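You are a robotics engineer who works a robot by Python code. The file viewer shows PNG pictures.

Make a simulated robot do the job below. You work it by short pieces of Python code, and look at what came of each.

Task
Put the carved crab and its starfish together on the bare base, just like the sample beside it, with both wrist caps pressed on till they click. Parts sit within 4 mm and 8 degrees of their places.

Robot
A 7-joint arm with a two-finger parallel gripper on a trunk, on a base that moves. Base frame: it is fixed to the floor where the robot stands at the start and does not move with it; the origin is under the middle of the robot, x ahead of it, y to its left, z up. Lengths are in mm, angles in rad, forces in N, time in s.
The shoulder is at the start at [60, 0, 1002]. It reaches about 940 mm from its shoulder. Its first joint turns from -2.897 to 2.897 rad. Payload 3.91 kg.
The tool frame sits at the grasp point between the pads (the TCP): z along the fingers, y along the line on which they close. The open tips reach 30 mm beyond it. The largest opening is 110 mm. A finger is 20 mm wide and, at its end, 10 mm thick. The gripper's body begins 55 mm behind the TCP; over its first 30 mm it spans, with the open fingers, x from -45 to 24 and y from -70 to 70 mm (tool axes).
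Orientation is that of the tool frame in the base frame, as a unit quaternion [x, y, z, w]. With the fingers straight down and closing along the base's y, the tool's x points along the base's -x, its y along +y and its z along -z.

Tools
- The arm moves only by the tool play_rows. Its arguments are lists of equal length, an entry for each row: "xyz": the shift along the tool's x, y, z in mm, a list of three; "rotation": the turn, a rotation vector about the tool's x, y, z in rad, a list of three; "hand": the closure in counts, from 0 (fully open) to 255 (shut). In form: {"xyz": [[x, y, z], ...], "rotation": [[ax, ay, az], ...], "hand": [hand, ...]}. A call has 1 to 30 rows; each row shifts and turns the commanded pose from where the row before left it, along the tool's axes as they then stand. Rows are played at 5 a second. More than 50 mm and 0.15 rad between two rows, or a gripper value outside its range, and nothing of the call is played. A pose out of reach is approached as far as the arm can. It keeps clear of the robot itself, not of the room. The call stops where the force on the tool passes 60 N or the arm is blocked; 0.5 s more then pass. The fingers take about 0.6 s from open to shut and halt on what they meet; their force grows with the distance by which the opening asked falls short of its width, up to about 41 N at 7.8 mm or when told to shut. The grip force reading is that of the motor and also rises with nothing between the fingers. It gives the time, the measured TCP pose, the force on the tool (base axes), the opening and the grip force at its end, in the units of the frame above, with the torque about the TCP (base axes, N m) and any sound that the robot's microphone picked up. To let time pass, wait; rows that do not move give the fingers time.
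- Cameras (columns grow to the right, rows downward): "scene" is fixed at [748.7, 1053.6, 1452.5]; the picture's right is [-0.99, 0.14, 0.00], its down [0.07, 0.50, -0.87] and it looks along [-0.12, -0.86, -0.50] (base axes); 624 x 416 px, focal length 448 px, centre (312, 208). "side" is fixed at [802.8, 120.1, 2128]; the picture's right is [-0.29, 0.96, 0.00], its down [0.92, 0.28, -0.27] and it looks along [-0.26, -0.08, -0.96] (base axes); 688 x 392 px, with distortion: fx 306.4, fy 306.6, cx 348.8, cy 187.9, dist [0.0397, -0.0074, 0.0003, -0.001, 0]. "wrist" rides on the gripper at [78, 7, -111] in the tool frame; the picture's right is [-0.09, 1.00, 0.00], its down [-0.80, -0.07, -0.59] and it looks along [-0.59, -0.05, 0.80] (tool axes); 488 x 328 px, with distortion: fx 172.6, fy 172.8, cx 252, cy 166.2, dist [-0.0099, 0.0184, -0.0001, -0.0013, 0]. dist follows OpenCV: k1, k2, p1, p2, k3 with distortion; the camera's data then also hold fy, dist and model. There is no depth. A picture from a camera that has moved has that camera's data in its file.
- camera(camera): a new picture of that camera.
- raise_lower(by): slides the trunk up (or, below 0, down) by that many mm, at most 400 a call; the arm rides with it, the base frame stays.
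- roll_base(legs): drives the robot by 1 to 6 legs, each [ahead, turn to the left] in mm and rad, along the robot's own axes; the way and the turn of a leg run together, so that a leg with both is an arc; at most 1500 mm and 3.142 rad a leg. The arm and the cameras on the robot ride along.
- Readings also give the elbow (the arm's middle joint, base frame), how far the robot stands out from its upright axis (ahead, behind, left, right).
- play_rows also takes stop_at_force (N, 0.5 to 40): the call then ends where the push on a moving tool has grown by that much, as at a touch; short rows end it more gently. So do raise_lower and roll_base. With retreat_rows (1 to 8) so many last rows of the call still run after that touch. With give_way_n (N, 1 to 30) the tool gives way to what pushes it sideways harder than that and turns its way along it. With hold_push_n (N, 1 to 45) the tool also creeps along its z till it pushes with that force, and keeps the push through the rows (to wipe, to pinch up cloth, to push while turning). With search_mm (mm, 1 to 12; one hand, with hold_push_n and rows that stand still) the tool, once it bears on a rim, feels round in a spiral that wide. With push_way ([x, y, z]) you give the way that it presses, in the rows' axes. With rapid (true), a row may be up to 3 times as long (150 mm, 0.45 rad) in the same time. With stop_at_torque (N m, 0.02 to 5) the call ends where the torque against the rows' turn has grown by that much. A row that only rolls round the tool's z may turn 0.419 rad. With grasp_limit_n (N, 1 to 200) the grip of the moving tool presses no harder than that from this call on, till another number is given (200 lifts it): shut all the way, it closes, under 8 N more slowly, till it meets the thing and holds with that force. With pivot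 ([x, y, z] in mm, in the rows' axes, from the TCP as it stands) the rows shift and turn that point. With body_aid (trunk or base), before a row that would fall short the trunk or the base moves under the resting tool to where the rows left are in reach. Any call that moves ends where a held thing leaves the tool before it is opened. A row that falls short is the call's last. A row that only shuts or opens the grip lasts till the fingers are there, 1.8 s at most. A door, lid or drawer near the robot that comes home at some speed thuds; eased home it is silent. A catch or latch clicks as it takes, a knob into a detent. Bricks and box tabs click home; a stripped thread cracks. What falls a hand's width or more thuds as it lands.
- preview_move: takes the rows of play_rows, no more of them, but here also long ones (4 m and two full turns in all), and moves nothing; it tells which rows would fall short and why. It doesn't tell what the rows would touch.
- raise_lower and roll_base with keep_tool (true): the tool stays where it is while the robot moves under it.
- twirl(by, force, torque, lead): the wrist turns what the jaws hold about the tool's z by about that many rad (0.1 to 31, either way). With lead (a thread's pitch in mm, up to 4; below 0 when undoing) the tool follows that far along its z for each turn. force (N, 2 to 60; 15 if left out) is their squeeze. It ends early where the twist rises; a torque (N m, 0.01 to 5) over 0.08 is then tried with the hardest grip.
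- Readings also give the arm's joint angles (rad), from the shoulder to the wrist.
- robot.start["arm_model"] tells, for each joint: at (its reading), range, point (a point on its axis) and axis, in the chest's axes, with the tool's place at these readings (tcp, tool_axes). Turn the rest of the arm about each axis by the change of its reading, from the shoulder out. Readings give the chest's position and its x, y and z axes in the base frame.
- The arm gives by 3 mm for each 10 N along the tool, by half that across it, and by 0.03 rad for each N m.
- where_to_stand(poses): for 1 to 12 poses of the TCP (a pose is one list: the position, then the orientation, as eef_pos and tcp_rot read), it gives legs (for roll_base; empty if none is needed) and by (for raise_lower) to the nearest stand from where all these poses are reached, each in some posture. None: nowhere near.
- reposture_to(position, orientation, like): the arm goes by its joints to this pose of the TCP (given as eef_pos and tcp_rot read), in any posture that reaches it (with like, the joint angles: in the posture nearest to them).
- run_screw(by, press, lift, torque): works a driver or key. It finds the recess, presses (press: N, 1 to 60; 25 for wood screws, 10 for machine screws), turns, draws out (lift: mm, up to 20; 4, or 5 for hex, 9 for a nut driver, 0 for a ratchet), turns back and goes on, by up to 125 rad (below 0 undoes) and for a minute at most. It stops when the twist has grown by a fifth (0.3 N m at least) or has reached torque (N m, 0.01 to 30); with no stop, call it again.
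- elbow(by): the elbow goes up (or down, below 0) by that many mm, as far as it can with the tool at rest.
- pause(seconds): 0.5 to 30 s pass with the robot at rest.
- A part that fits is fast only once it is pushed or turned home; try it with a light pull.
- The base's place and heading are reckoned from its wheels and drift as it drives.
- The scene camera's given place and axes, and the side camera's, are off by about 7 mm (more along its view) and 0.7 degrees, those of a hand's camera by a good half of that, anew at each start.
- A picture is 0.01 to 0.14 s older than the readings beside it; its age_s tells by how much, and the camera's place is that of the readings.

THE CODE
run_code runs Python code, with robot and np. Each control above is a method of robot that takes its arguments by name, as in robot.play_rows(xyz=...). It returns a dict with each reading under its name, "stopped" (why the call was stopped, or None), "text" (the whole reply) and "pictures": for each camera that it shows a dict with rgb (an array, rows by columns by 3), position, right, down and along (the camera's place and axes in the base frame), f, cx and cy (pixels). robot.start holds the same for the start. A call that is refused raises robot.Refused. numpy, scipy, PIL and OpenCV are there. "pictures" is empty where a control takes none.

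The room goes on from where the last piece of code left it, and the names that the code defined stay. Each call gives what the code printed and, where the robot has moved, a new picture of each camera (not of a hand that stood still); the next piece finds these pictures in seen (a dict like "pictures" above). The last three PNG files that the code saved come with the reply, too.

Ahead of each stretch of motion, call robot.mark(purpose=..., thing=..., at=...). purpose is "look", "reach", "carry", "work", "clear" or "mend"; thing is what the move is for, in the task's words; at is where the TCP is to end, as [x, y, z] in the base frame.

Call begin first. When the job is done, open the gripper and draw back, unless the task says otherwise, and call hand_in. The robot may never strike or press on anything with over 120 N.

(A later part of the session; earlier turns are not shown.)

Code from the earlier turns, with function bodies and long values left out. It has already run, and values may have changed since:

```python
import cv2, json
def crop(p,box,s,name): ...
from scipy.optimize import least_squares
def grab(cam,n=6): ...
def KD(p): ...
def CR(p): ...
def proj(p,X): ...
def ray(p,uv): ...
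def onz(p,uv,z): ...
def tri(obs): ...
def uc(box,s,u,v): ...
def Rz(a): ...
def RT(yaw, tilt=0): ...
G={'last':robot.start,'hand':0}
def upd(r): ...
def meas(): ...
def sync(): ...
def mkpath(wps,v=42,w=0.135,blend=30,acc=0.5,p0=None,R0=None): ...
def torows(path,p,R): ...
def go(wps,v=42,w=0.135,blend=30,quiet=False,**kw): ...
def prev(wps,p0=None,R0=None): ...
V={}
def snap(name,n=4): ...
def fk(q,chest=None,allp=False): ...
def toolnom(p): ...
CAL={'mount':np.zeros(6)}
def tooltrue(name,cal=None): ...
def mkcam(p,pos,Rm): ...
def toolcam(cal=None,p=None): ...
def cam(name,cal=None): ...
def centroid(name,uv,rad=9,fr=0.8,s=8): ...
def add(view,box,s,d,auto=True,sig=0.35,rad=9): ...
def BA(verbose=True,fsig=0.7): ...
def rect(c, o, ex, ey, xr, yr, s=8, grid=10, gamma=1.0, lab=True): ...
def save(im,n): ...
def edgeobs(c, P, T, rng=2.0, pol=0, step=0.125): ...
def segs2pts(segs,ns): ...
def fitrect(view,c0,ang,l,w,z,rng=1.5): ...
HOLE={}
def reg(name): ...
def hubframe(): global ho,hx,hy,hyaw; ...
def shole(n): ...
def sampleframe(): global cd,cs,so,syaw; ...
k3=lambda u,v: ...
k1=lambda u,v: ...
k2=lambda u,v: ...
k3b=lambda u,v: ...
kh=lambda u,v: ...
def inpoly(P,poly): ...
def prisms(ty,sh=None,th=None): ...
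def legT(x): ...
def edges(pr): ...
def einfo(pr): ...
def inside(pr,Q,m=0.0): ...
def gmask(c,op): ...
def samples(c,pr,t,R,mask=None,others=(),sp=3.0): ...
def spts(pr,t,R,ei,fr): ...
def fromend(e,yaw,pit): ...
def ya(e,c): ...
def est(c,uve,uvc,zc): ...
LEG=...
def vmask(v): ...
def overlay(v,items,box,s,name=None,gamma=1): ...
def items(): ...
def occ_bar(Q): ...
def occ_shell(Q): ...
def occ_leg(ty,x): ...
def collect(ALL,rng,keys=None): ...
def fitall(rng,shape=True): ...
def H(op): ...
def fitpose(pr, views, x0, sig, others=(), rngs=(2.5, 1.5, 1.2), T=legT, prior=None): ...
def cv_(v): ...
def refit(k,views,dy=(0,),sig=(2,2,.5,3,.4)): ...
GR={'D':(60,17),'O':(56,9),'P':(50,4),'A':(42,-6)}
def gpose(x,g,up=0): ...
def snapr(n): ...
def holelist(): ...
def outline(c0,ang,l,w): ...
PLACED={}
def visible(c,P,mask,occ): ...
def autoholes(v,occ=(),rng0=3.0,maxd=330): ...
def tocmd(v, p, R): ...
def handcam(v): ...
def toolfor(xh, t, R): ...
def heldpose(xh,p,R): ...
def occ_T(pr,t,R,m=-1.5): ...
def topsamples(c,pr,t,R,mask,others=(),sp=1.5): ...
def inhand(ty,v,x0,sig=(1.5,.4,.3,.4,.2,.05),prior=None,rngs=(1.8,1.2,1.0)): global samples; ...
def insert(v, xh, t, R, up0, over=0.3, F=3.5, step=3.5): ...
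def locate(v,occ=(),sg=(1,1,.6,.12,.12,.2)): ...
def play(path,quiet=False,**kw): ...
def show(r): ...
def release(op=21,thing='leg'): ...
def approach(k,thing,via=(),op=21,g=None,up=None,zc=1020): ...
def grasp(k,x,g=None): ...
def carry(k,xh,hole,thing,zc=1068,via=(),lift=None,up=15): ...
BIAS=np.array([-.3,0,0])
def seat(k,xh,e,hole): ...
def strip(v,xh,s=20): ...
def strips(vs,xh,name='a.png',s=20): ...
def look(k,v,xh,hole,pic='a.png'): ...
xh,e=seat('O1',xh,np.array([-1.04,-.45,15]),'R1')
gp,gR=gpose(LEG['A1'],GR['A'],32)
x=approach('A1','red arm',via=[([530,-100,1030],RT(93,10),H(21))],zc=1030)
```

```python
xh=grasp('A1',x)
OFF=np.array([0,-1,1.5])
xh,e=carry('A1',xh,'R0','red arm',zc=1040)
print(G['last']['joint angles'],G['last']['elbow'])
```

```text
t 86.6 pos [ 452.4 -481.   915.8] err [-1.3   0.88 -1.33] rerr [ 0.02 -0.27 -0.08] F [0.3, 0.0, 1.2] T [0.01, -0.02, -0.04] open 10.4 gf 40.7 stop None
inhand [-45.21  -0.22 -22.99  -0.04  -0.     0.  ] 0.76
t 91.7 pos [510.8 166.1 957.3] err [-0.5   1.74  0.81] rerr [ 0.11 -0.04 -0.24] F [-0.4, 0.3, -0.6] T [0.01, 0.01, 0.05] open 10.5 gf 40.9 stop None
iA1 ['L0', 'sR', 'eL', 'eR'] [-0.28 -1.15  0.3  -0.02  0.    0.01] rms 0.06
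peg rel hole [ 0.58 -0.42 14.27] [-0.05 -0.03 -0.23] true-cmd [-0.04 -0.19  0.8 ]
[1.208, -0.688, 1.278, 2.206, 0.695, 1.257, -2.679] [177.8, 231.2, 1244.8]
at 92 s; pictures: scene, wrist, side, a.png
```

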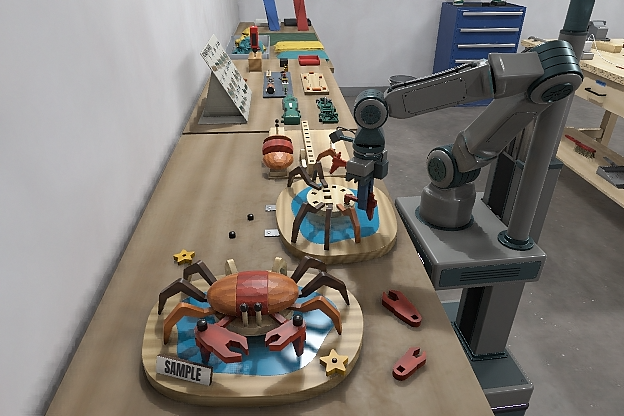

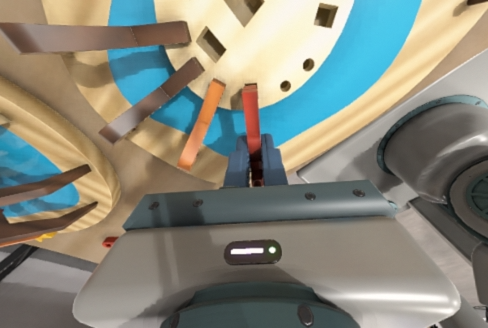

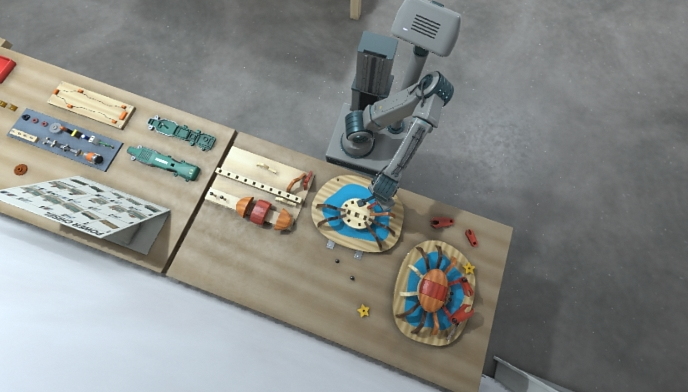

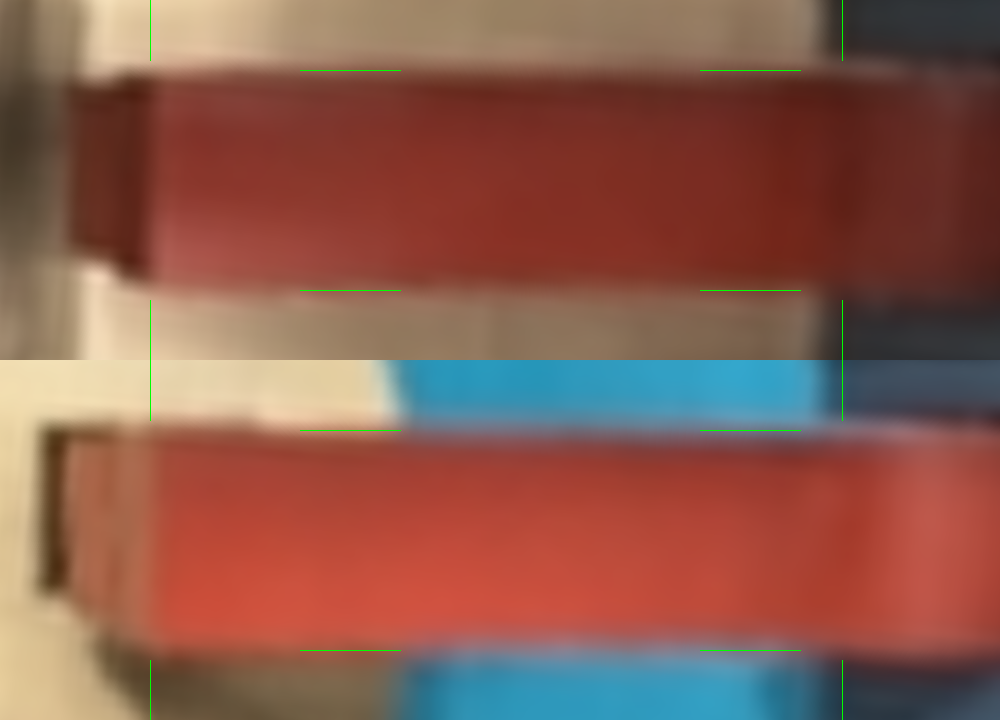

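```python
xh,e=seat('A1',xh,e,'R0')
```

```text
jA1 ['L0', 'sR', 'eL', 'eR'] [-0.46 -1.35 -0.17  0.    0.02 -0.13] rms 0.06
peg rel hole [-0.66  0.45 13.8 ] [ 0.02 -0.1   0.29] true-cmd [-0.19 -0.96  1.17]
t 93.9 pos [510.5 164.5 943.3] err [-1.21  0.38  1.78] rerr [ 0.25  0.14 -0.03] F [-0.2, -0.5, 0.2] T [0.01, 0.01, -0.01] open 10.5 gf 41.1 stop None
left to seat [-1.21  0.38  1.48]
kA1 ['sR', 'eL', 'eR'] [-0.02 -0.83 -0.05 -0.    0.01 -0.07] rms 0.04
peg rel hole [ 0.49 -0.51 -0.11] [-0.09 -0.17 -0.23] true-cmd [-0.29  0.02  1.49]
at 94 s; pictures: scene, wrist, side, b.png
```

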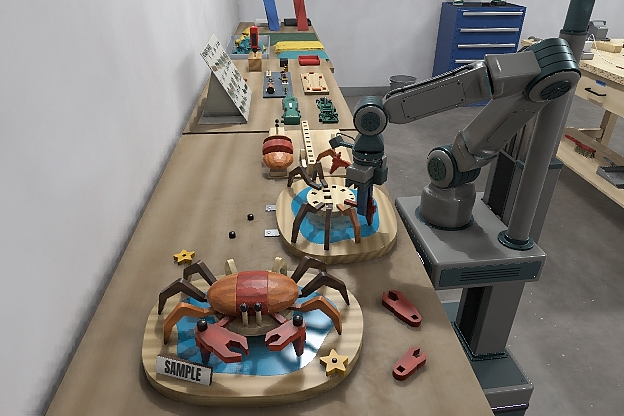

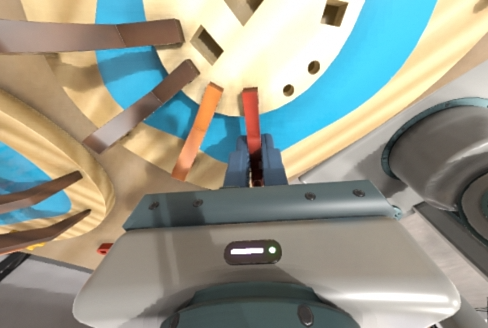

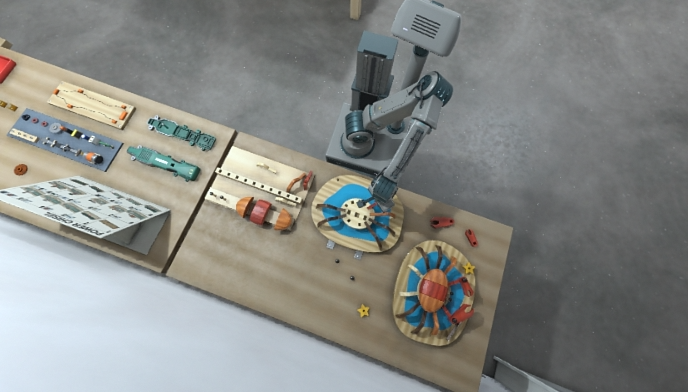

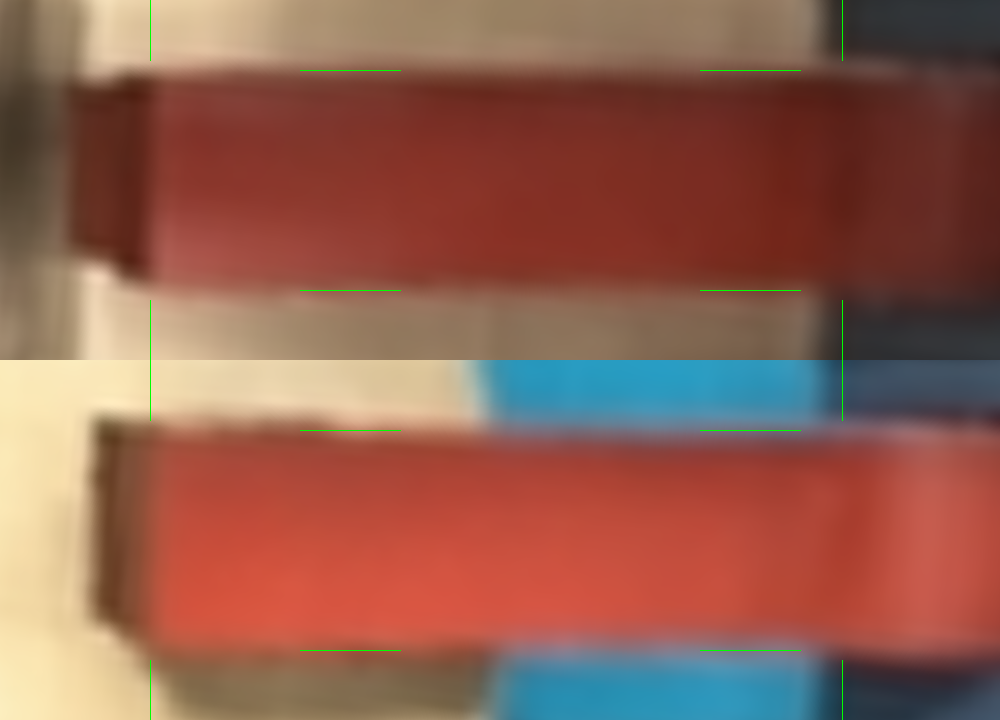

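```python
PLACED['A1']=np.r_[HOLE['R0'][0],HOLE['R0'][1],0]
gp,gR=gpose(LEG['A2'],GR['A'],30)
xh=np.array([-45,0,-23,0,0,0.]); tp_,tR_=toolfor(xh,HOLE['L0'][0],Rz(HOLE['L0'][1]))
txt=prev([(G['p']+[0,0,85],G['R']),([505,20,1030],RT(70,8)),gpose(LEG['A2'],GR['A'],65),(gp,gR),gpose(LEG['A2'],GR['A']),([495,-143,1030],gR),([500,-50,1030],RT(-70,10)),(tp_+[0,0,80],tR_),(tp_,tR_)])
print(txt)
if txt.startswith('every'):
    release(21,'red arm')
    x=approach('A2','red arm',via=[([505,20,1030],RT(70,8),H(21))],zc=1028)
    print(G['last']['joint angles'],G['last']['elbow'])
```

```text
every row is in reach
t 99.6 pos [ 482.9 -143.2  947.9] err [-0.28  0.63  3.04] rerr [0.33 0.14 0.03] F [0.4, -0.4, 0.4] T [-0.01, -0.03, -0.05] open 20.4 gf 0.1 stop None
A2 [ 461.23 -143.62  878.89   -0.55   21.93] -> [ 463.38 -143.18  878.86   -0.35   21.9 ] 0.67
[2.009, -0.658, 0.958, 2.501, 1.007, 1.117, -1.616] [342.3, 183.3, 1258.5]
at 100 s; pictures: scene, wrist, side, a.png
```

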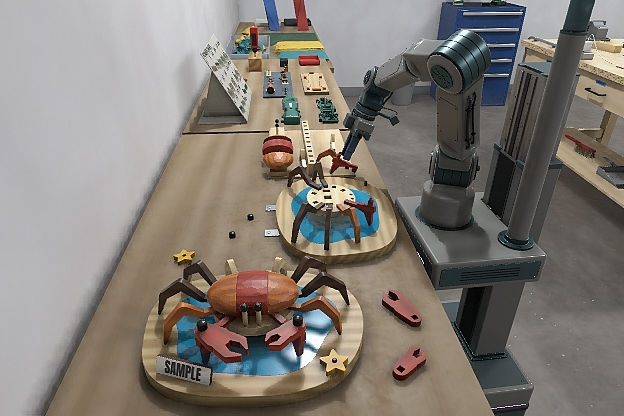

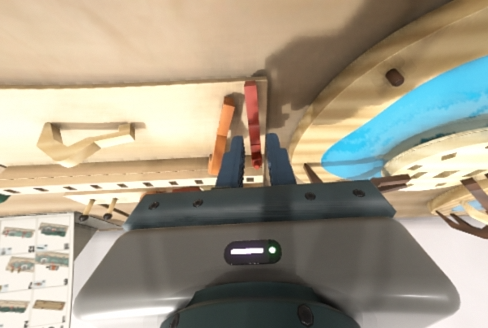

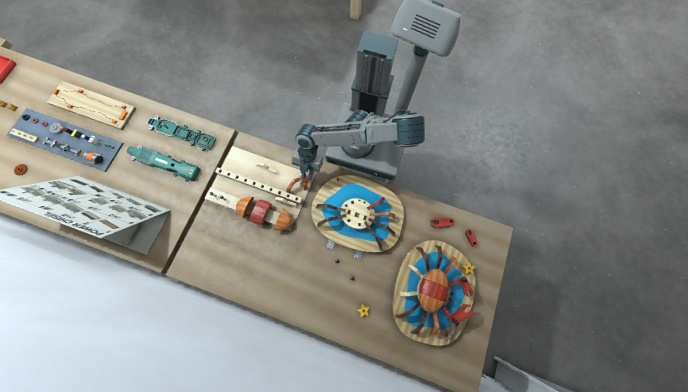

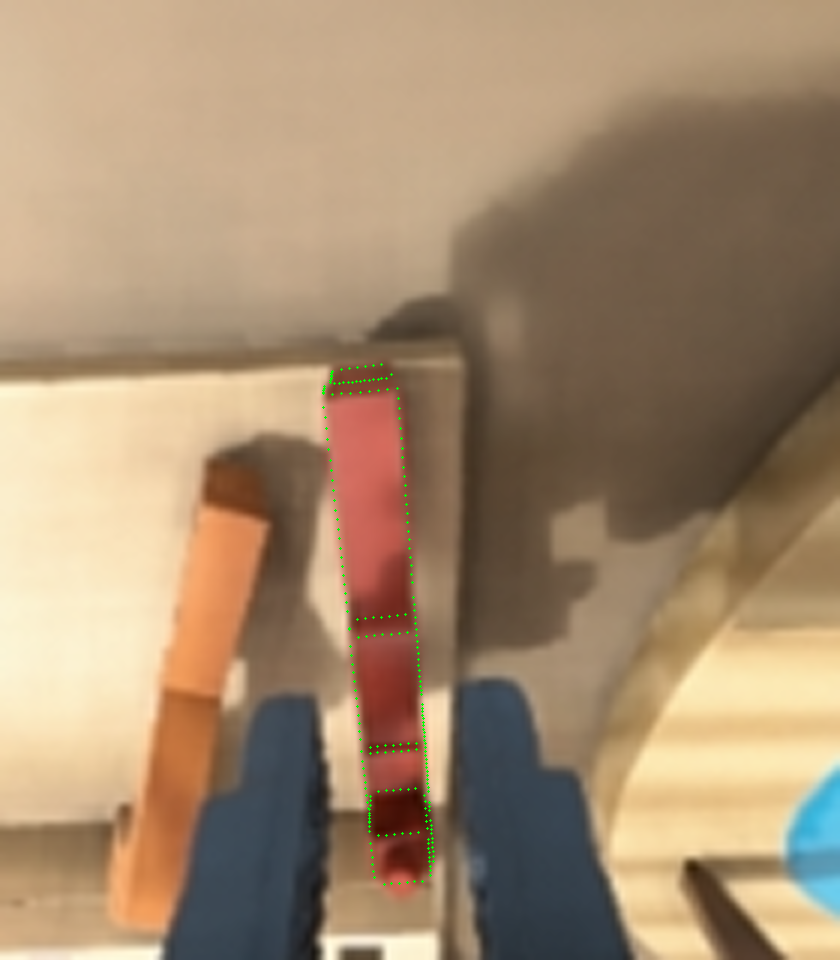

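```python
def locate_legs(v,ks,poses=None,sg=(1.5,1.5,1.5,.12,.12,.2)):
    poses=poses or {**LEG,**PLACED}; m=vmask(v); d=CAL.get(v,np.zeros(6)).copy()
    for rng in (3,2,1.3,1.2):
        c=cam(v,{**CAL,v:d}); D=[]
        for k in ks:
            pr=prisms(k[0]); t,R=legT(poses[k]); oth=[occ_leg(j[0],y) for j,y in poses.items() if j!=k and np.linalg.norm(y[:2]-poses[k][:2])<170]+[occ_bar]
            ei,fr=samples(c,pr,t,R,m,oth,sp=2.5)
            if len(ei)<3: continue
            P,T=spts(pr,t,R,ei,fr); uv,n,g=edgeobs(c,P,T,rng=rng); D.append((P,uv,n,np.clip((g-6)/30,0,1)))
        P,uv,n,w=[np.concatenate(a) for a in zip(*D)]
        d=least_squares(lambda d:np.r_[((proj(cam(v,{**CAL,v:d}),P)-uv)*n).sum(1)*w/.5,d/np.array(sg)*2],d,loss='soft_l1').x
    CAL[v]=d; print(v,d,'true-cmd',tooltrue(v)[0]-V[v]['cp'])
locate_legs('gA2',['A2','O2','P1'])
print(G['last']['text'])
x,sc=refit('A2',['gA2'],sig=(2,2,.3,2,.2)); print(x,sc)
overlay('gA2',items(),(20,60,320,200),5,'a.png');
```

```text
gA2 [-1.91 -0.67 -0.7   0.18  0.02 -0.01] true-cmd [-1.88  0.1   0.51]
clock: 99.6
eef_pos: [482.9, -143.2, 947.9]
tcp_rot: [0.005, 0.982, 0.002, 0.189]
ft_force: [0.4, -0.4, 0.4]
ft_torque: [-0.01, -0.03, -0.05]
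opening: 20.4
gripper_force: 0.1
joint angles: [2.009, -0.658, 0.958, 2.501, 1.007, 1.117, -1.616]
elbow: [342.3, 183.3, 1258.5]
joints allow a turn about the tool's z of: [4.887, -3.84]
trunk travel left (down, up): [-388.0, 222.0]
robot x, y, heading: [164.3, -1.1, -0.004]
stands out: [340.0, 250.0, 258.0, 258.0]
chest position: [162.1, 1.2, 942.0]
chest axes: [[1.0, -0.0018, 0.0], [0.0018, 1.0, -0.0002], [0.0, 0.0002, 1.0]]
[ 461.86 -143.76  878.63   -0.31   21.88] 0.6633353697728945
at 100 s; pictures: a.png
```

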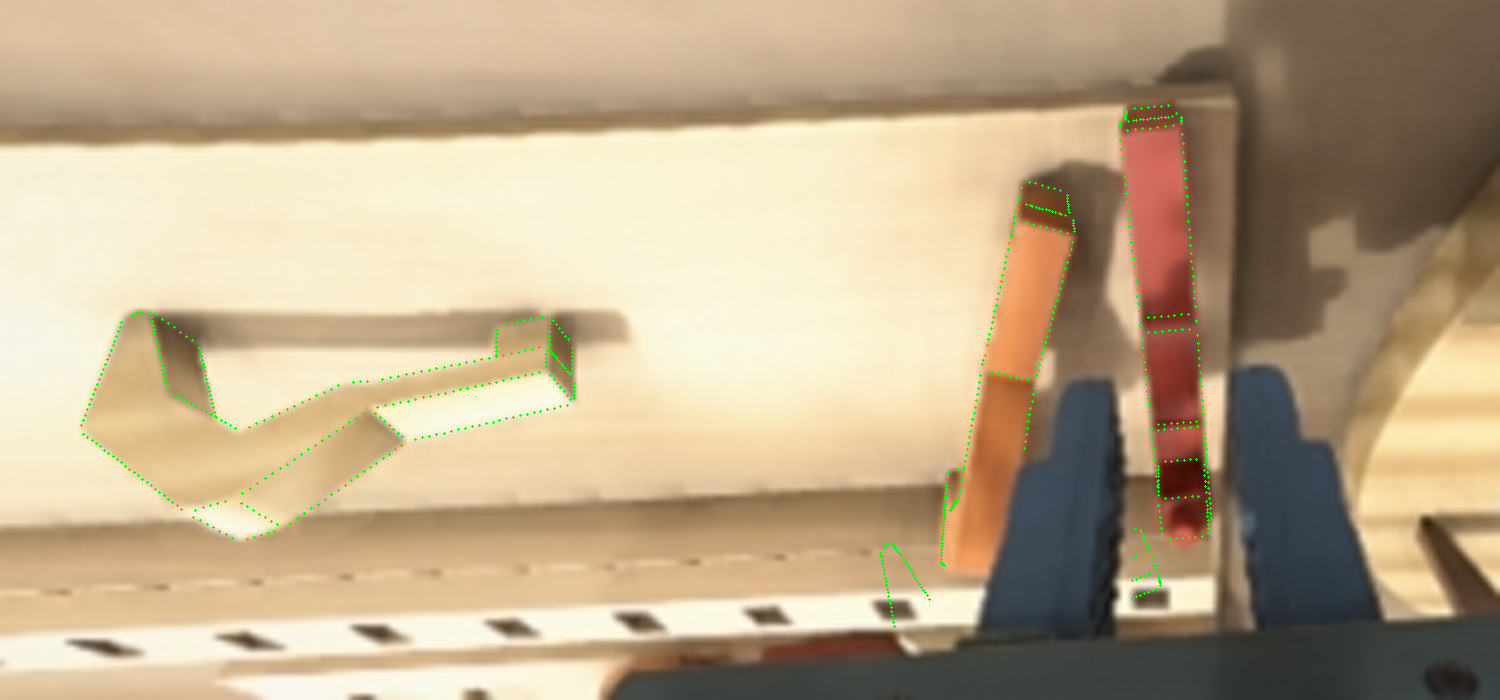

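```python
xh=grasp('A2',x)
OFF=np.array([-.5,0,1.0])
xh,e=carry('A2',xh,'L0','red arm',zc=1025,up=15.5)
print(G['last']['joint angles'],G['last']['elbow'])
```

```text
t 101.1 pos [ 495.9 -143.2  915.8] err [-1.03  0.84 -0.43] rerr [-0.05 -0.15 -0.08] F [-0.7, -0.1, 0.9] T [0.0, 0.04, -0.01] open 10.2 gf 41.2 stop None
inhand [-45.6   -0.21 -23.     0.04  -0.     0.  ] 0.45
t 106.8 pos [503.4  40.5 958.2] err [-0.68  1.76  0.7 ] rerr [0.11 0.03 0.12] F [-0.8, -0.8, 0.4] T [-0.03, 0.0, -0.03] open 10.0 gf 40.6 stop None
iA2 ['b0', 'b1', 'L1', 'sL', 'eL', 'eR'] [ 0.66 -0.91 -0.48 -0.02  0.01 -0.02] rms 0.10
peg rel hole [-1.14  0.31 14.54] [-0.09  0.06  0.11] true-cmd [ 0.67  0.28 -0.01]
[1.731, -1.148, 1.021, 2.332, 0.895, 1.635, 1.473] [310.0, 331.1, 1114.8]
at 107 s; pictures: scene, wrist, side, a.png
```

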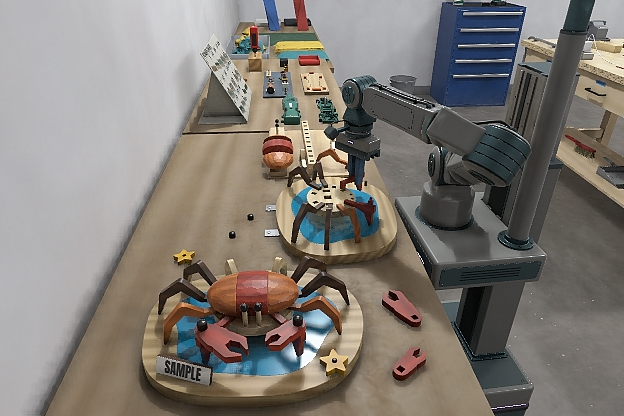

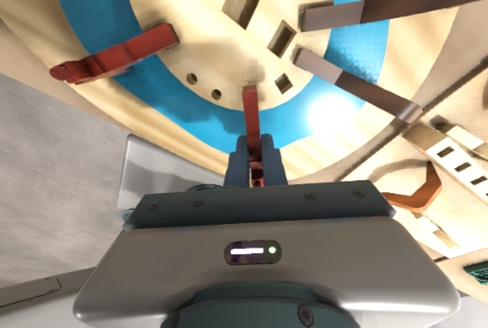

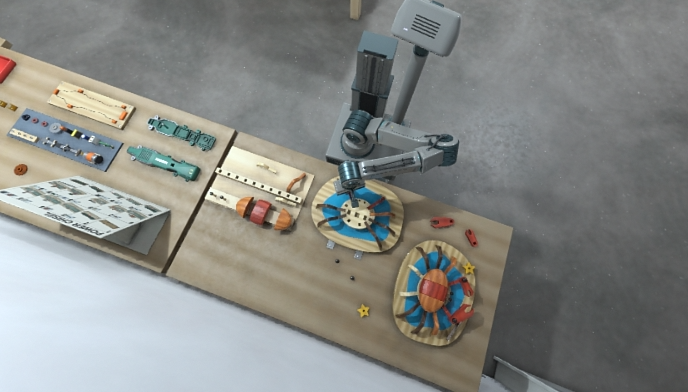

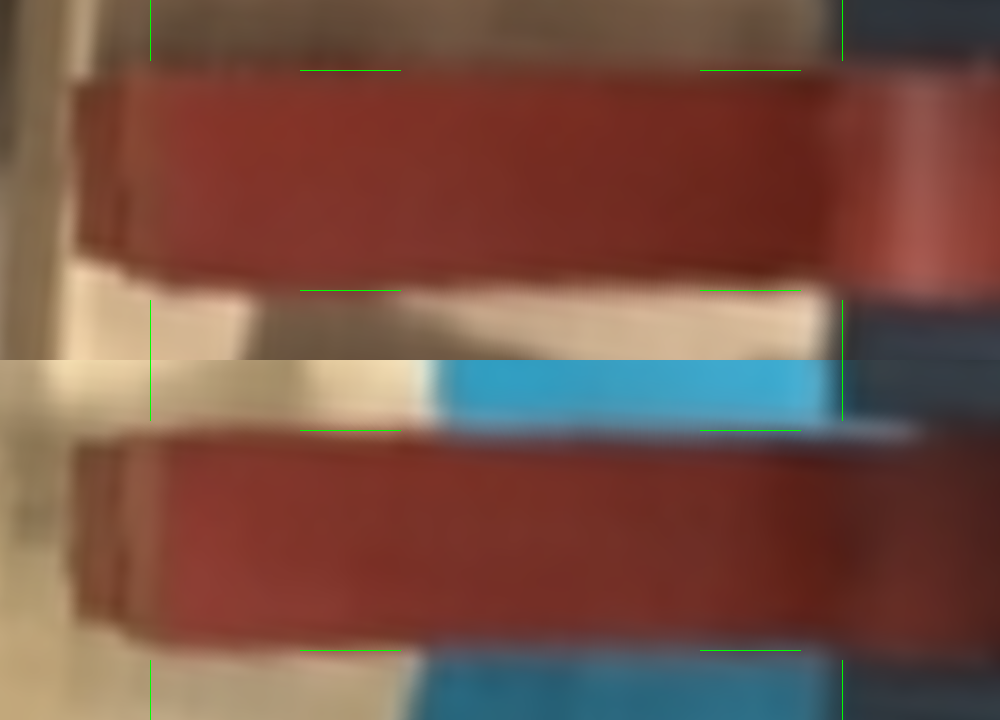

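```python
xh[0]=-45.3
r=insert('iA2',xh,HOLE['L0'][0]+Rz(HOLE['L0'][1]).apply([-.35,.05,0]),Rz(HOLE['L0'][1]),12.2,over=.3,step=3.2,F=5)
xh,e=look('A2','kA2',xh,'L0','b.png')
print(G['last']['joint angles'],G['last']['elbow'])
```

```text
t 108.3 pos [503.4  40.5 944.7] err [-0.08  1.71  1.99] rerr [ 0.36 -0.04  0.12] F [-0.4, -1.2, -0.3] T [-0.02, -0.01, -0.02] open 10.0 gf 41.1 stop None
left to seat [-0.08  1.71  1.69]
kA2 ['b0', 'L1', 'sL', 'eL', 'eR'] [-0.3  -1.08  0.29  0.02  0.    0.04] rms 0.11
peg rel hole [ 0.34 -0.52  1.23] [-0.1   0.19  0.03] true-cmd [-0.25  0.26  1.37]
[1.728, -1.157, 1.049, 2.36, 0.92, 1.611, 1.466] [308.3, 327.6, 1111.6]
at 108 s; pictures: scene, wrist, side, b.png
```

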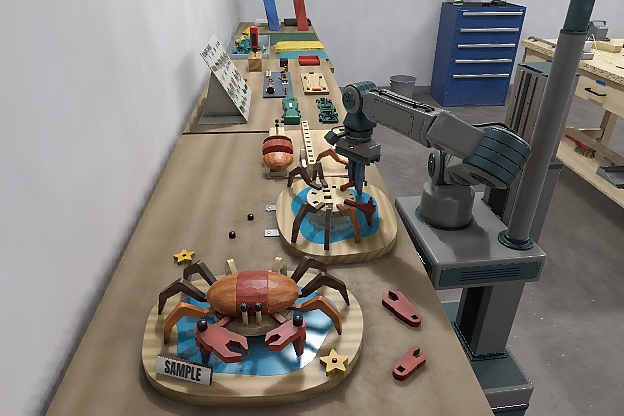

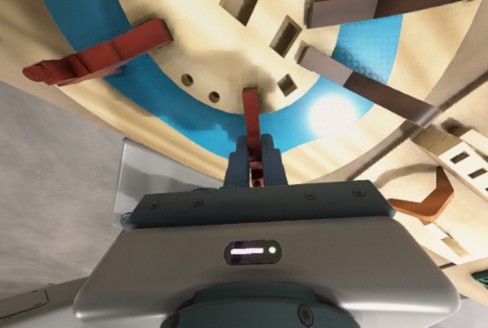

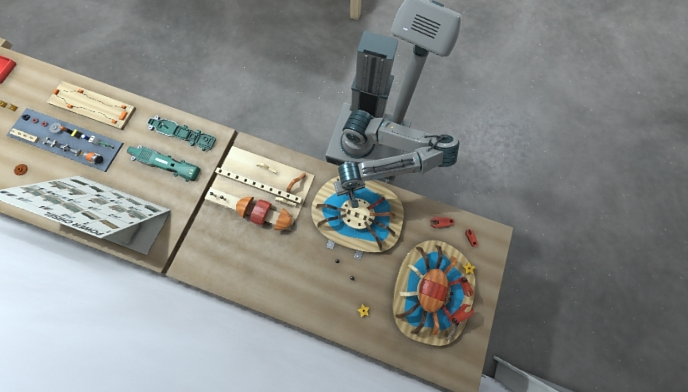

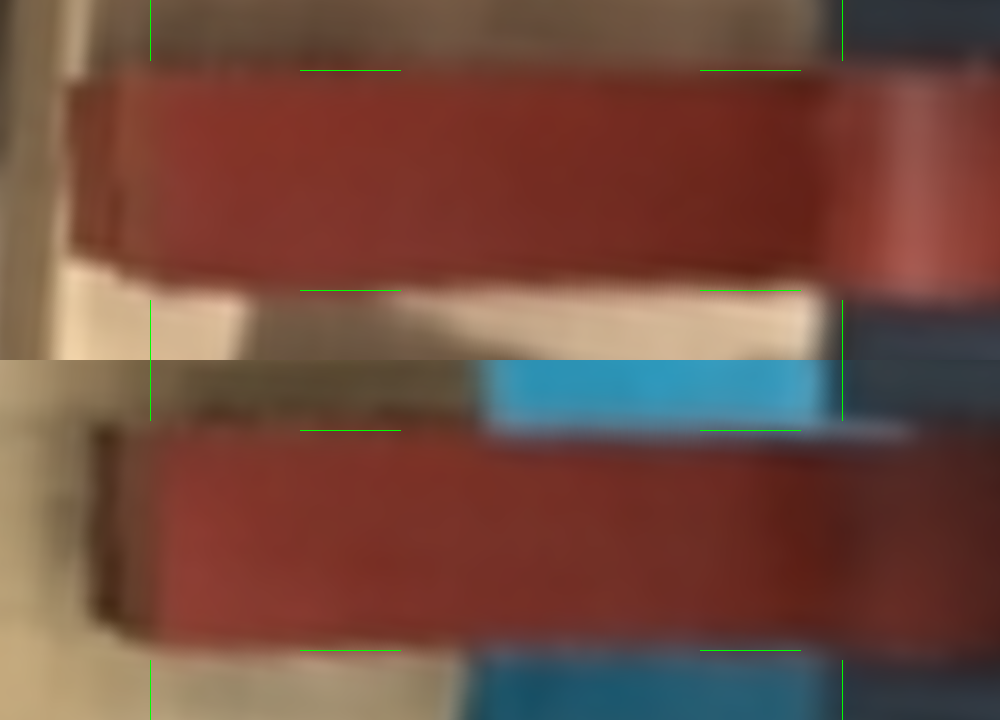

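```python
PLACED['A2']=np.r_[HOLE['L0'][0],HOLE['L0'][1],0]
GR['P']=(50,4)
gp,gR=gpose(LEG['P1'],GR['P'],31)
txt=prev([(G['p']+[0,0,75],G['R']),gpose(LEG['P1'],GR['P'],66),(gp,gR),gpose(LEG['P1'],GR['P'])]); print(txt)
if txt.startswith('every'):
    release(21,'red arm')
    x=approach('P1','pale leg',zc=1015)
    print(G['last']['joint angles'],G['last']['elbow'])
```

```text
every row is in reach
t 112.0 pos [ 495.9 -319.9  957.6] err [-0.52 -0.3   0.91] rerr [ 0.28  0.25 -0.12] F [-0.3, 1.4, -0.2] T [0.01, -0.03, -0.02] open 20.1 gf 0.2 stop None
P1 [ 499.57 -292.23  879.19  -96.57   17.87] -> [ 498.99 -292.8   879.19  -96.49   17.89] 0.42
[2.632, -0.492, 1.588, 2.079, 0.393, 0.841, 0.471] [396.4, 55.0, 1277.0]
at 112 s; pictures: scene, wrist, side, a.png
```

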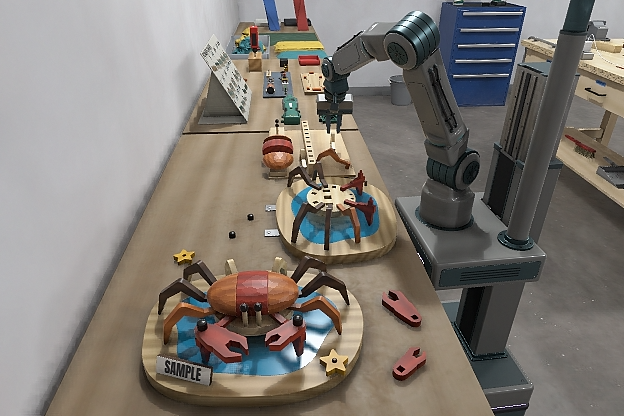

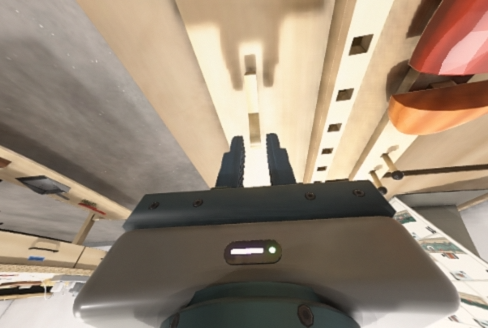

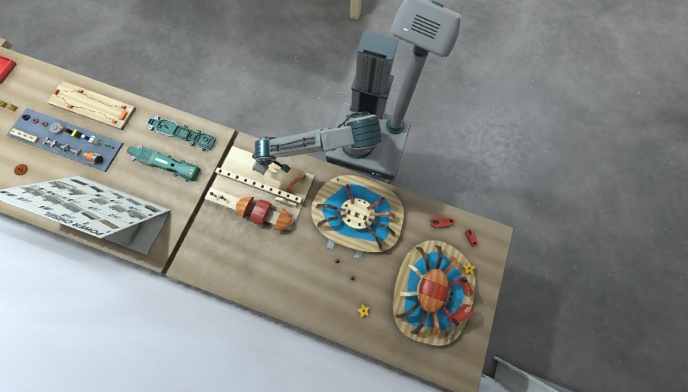

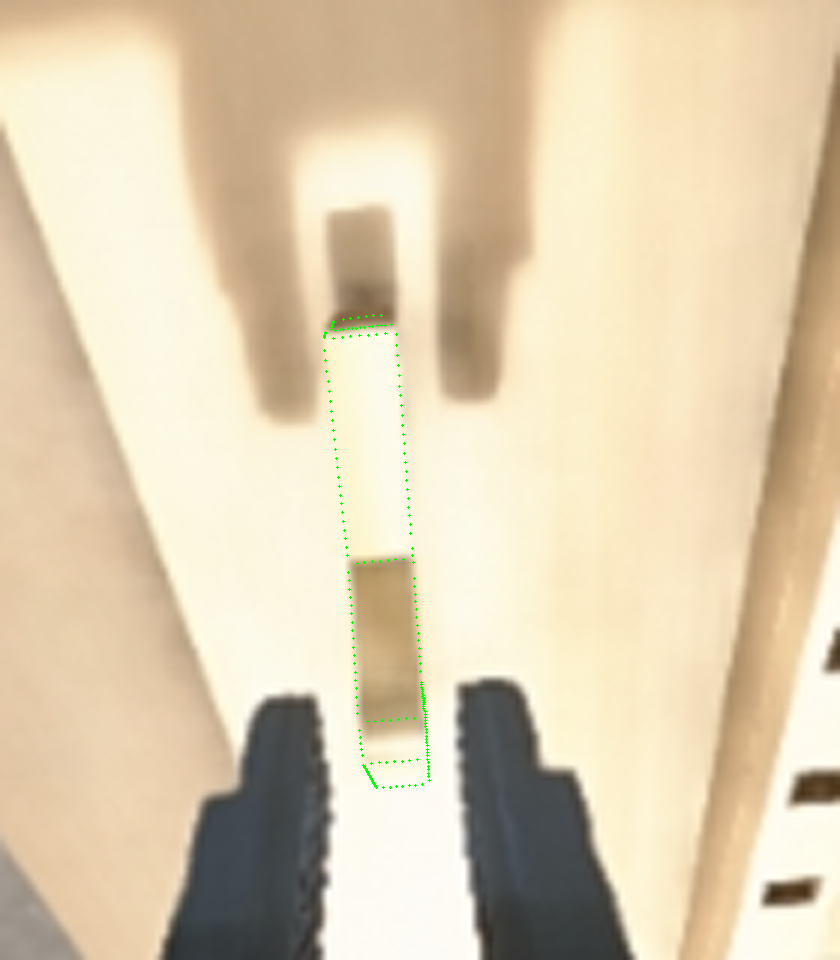

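```python
xh=grasp('P1',x)
OFF=np.array([0,.5,1.0])
xh,e=carry('P1',xh,'L4','pale leg',zc=1058)
print(G['last']['joint angles'],G['last']['elbow'])
```

```text
t 113.6 pos [ 494.9 -329.2  926.8] err [0.2  0.83 0.52] rerr [0.16 0.16 0.15] F [-0.1, -0.7, -0.2] T [-0.01, -0.04, -0.01] open 10.1 gf 41.7 stop None
inhand [-49.45  -0.05 -33.48  -0.09   0.06   0.  ] 0.81
t 117.8 pos [658.5  48.4 968.4] err [-1.58  0.69  0.97] rerr [0.11 0.03 0.08] F [-0.2, 0.1, 0.5] T [0.01, -0.03, 0.01] open 10.1 gf 41.7 stop None
iP1 ['b0', 'L1', 'R4', 'sL', 'sC'] [-0.3   0.24 -0.39  0.16 -0.    0.03] rms 0.12
peg rel hole [-0.85 -0.34 14.41] [0.26 0.18 0.12] true-cmd [-0.84  0.51  0.26]
[2.007, -0.527, 1.785, 1.868, 0.557, 1.21, 0.087] [340.6, 164.1, 1269.0]
at 118 s; pictures: scene, wrist, side, a.png
```

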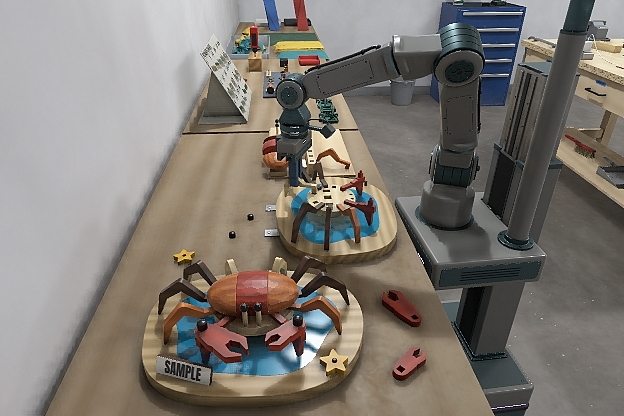

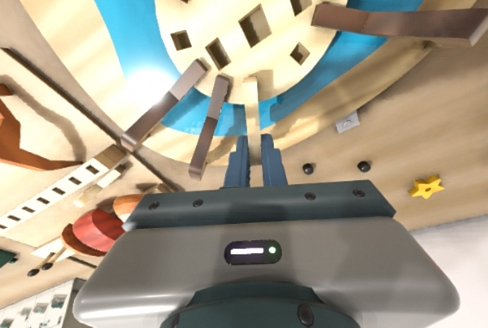

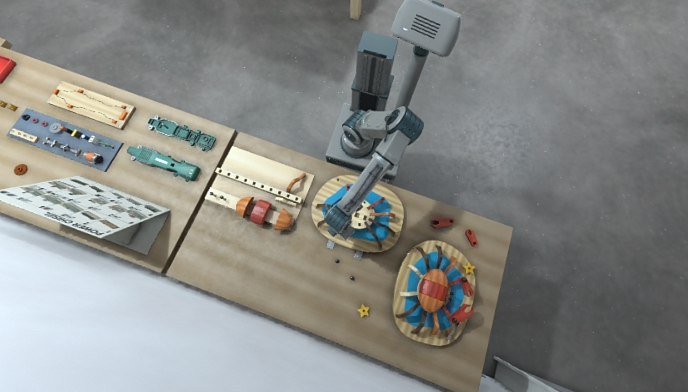

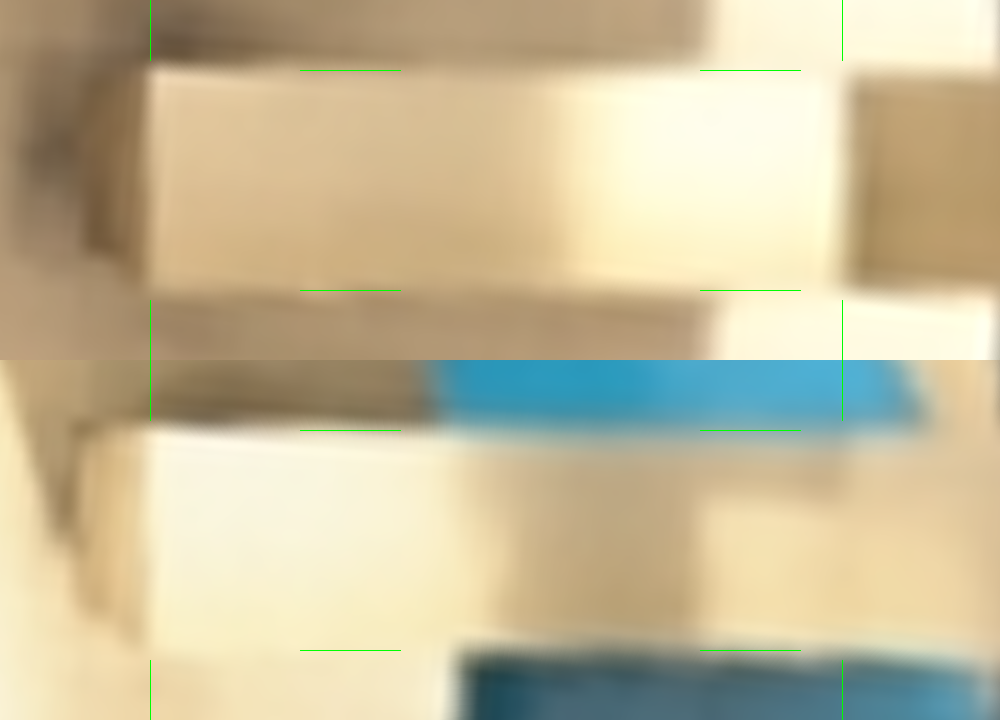

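```python
def seat2(k,xh,e,hole,gain=.7):
    hp,ha=HOLE[hole]; v='i'+k
    if np.linalg.norm((e-BIAS)[:2])>1.1:
        aim=e+gain*(BIAS-e); aim[2]=13.5
        cp,cR=tocmd(v,*toolfor(xh,hp+Rz(ha).apply(aim),Rz(ha))); play([(cp,cR,G['hand'])],quiet=True)
        v='j'+k; xh,e=look(k,v,xh,hole,None)
    aim=e+gain*(BIAS-e); aim[2]=0
    r=insert(v,xh,hp+Rz(ha).apply(aim),Rz(ha),12.2,over=.6,step=3.2,F=5)
    return look(k,'k'+k,xh,hole,'b.png')
xh,e=seat2('P1',xh,e,'L4')
```

```text
t 119.3 pos [661.2  49.7 953.2] err [0.73 1.87 0.62] rerr [ 0.4  -0.05  0.2 ] F [0.1, -0.3, 2.4] T [-0.01, -0.01, 0.06] open 10.1 gf 40.8 stop None
left to seat [0.73 1.87 0.02]
kP1 ['b0', 'L1', 'R4', 'sL'] [-0.62 -0.07  0.28  0.15  0.03  0.02] rms 0.15
peg rel hole [0.03 0.35 0.53] [0.23 0.09 0.16] true-cmd [-0.14  0.65  1.31]
at 119 s; pictures: scene, wrist, side, b.png
```

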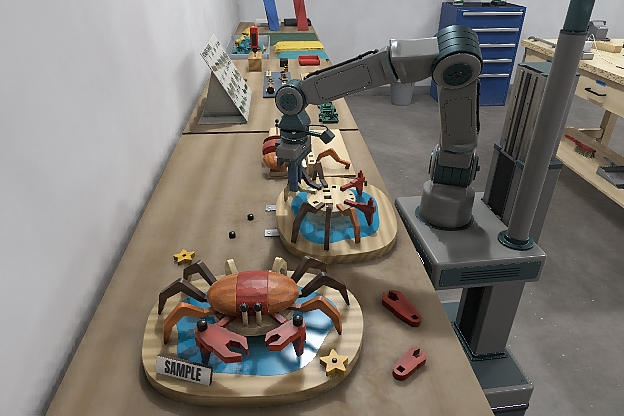

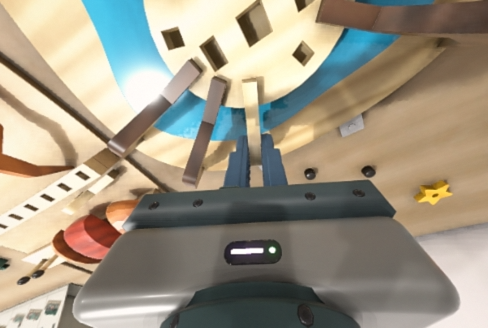

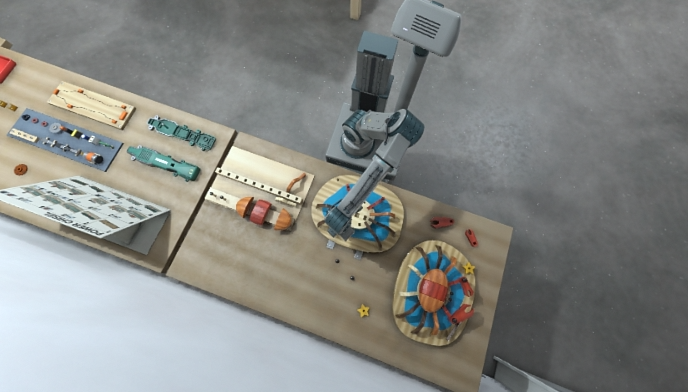

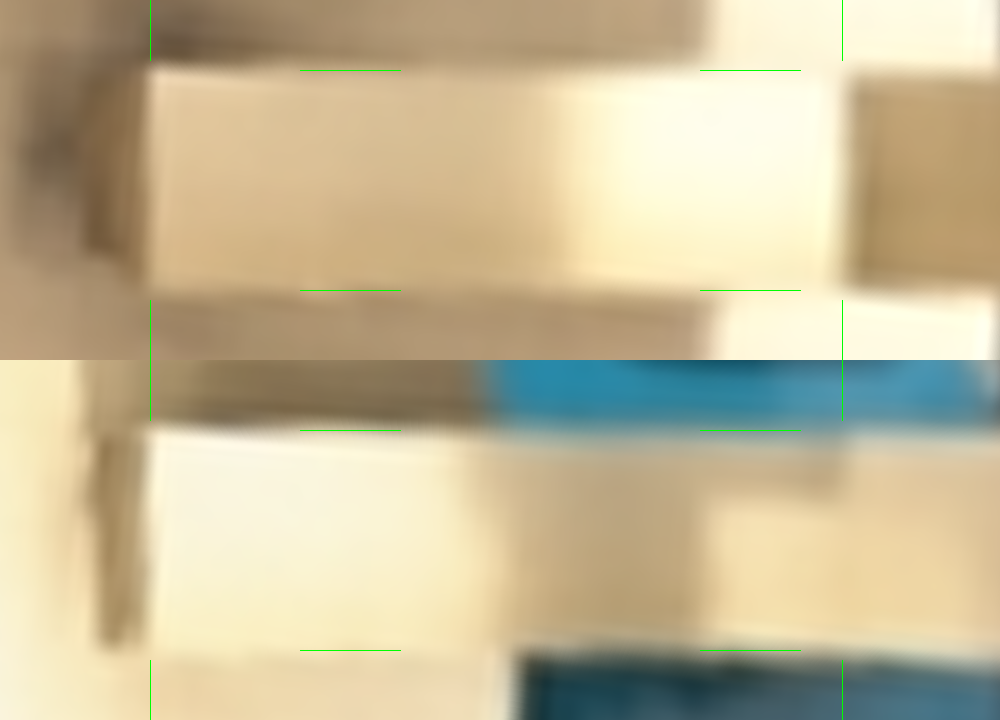

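```python
PLACED['P1']=np.r_[HOLE['L4'][0],HOLE['L4'][1],0]
gp,gR=gpose(LEG['O2'],GR['O'],31)
txt=prev([(G['p']+[0,0,70],G['R']),gpose(LEG['O2'],GR['O'],66),(gp,gR),gpose(LEG['O2'],GR['O'])]); print(txt)
if txt.startswith('every'):
    release(21,'pale leg')
    x=approach('O2','orange leg',zc=1025)
    print(G['last']['joint angles'],G['last']['elbow'])
```

```text
every row is in reach
t 122.5 pos [ 510.8 -183.3  963.5] err [-0.51  1.09  0.24] rerr [ 0.33  0.26 -0.05] F [-0.8, 0.6, 0.2] T [-0.01, -0.02, 0.03] open 19.8 gf 0.0 stop None
O2 [ 477.05 -168.46  879.09  -24.94   13.99] -> [ 477.61 -168.69  879.1   -24.87   13.97] 0.82
[1.543, -0.237, 0.834, 2.304, 0.342, 0.794, -0.487] [249.6, 65.1, 1317.3]
at 123 s; pictures: scene, wrist, side, a.png
```

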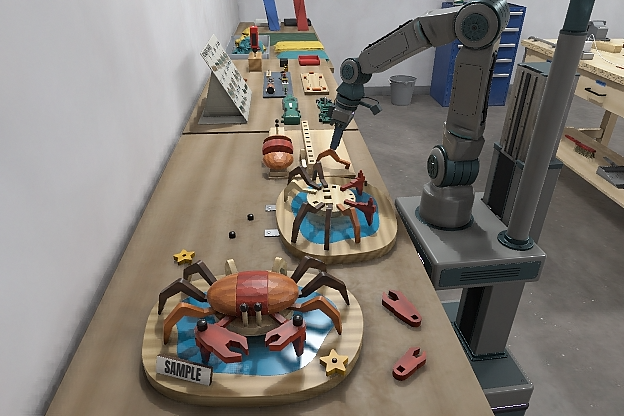

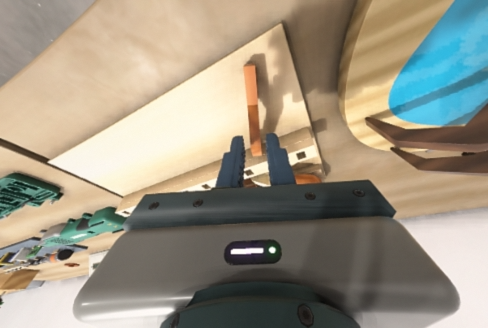

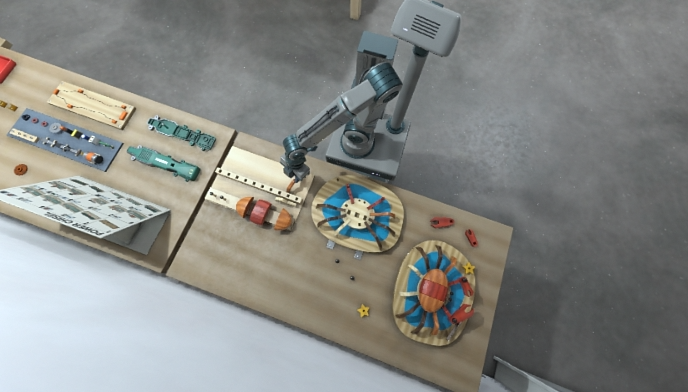

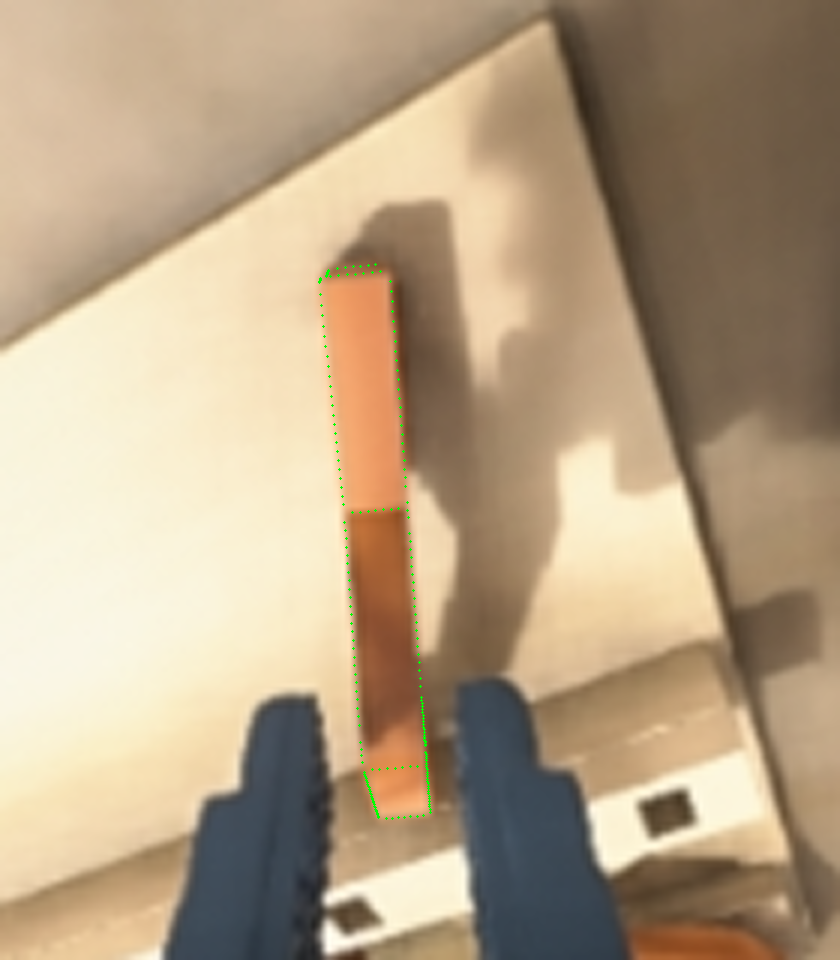

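```python
xh=grasp('O2',x)
OFF=np.array([.2,.2,1.0])
xh,e=carry('O2',xh,'L1','orange leg',zc=1058,lift=[G['p'][0]-8,G['p'][1]+4,1050])
print(G['last']['joint angles'],G['last']['elbow'])
```

```text
t 124.2 pos [ 519.1 -186.   932.3] err [-0.08  2.25 -0.  ] rerr [-0.06  0.01 -0.06] F [-0.2, 0.6, 0.9] T [-0.01, -0.01, -0.03] open 9.9 gf 40.8 stop None
inhand [-57.01  -0.25 -40.96   0.04   0.01   0.  ] 0.71
t 128.7 pos [539.   -7.3 975.5] err [-1.    1.42  0.55] rerr [ 0.27  0.2  -0.04] F [-0.1, 0.9, -0.8] T [-0.04, -0.01, 0.04] open 9.9 gf 41.1 stop None
iO2 ['eL'] [ 0.33 -0.57 -0.06 -0.01 -0.01 -0.02] rms 0.01
peg rel hole [-0.63 -0.62 14.63] [-0.18  0.16 -0.1 ] true-cmd [-0.16  0.89  0.46]
[1.822, -0.915, 1.131, 2.211, 0.805, 1.482, 0.941] [331.2, 272.6, 1186.1]
at 129 s; pictures: scene, wrist, side, a.png
```

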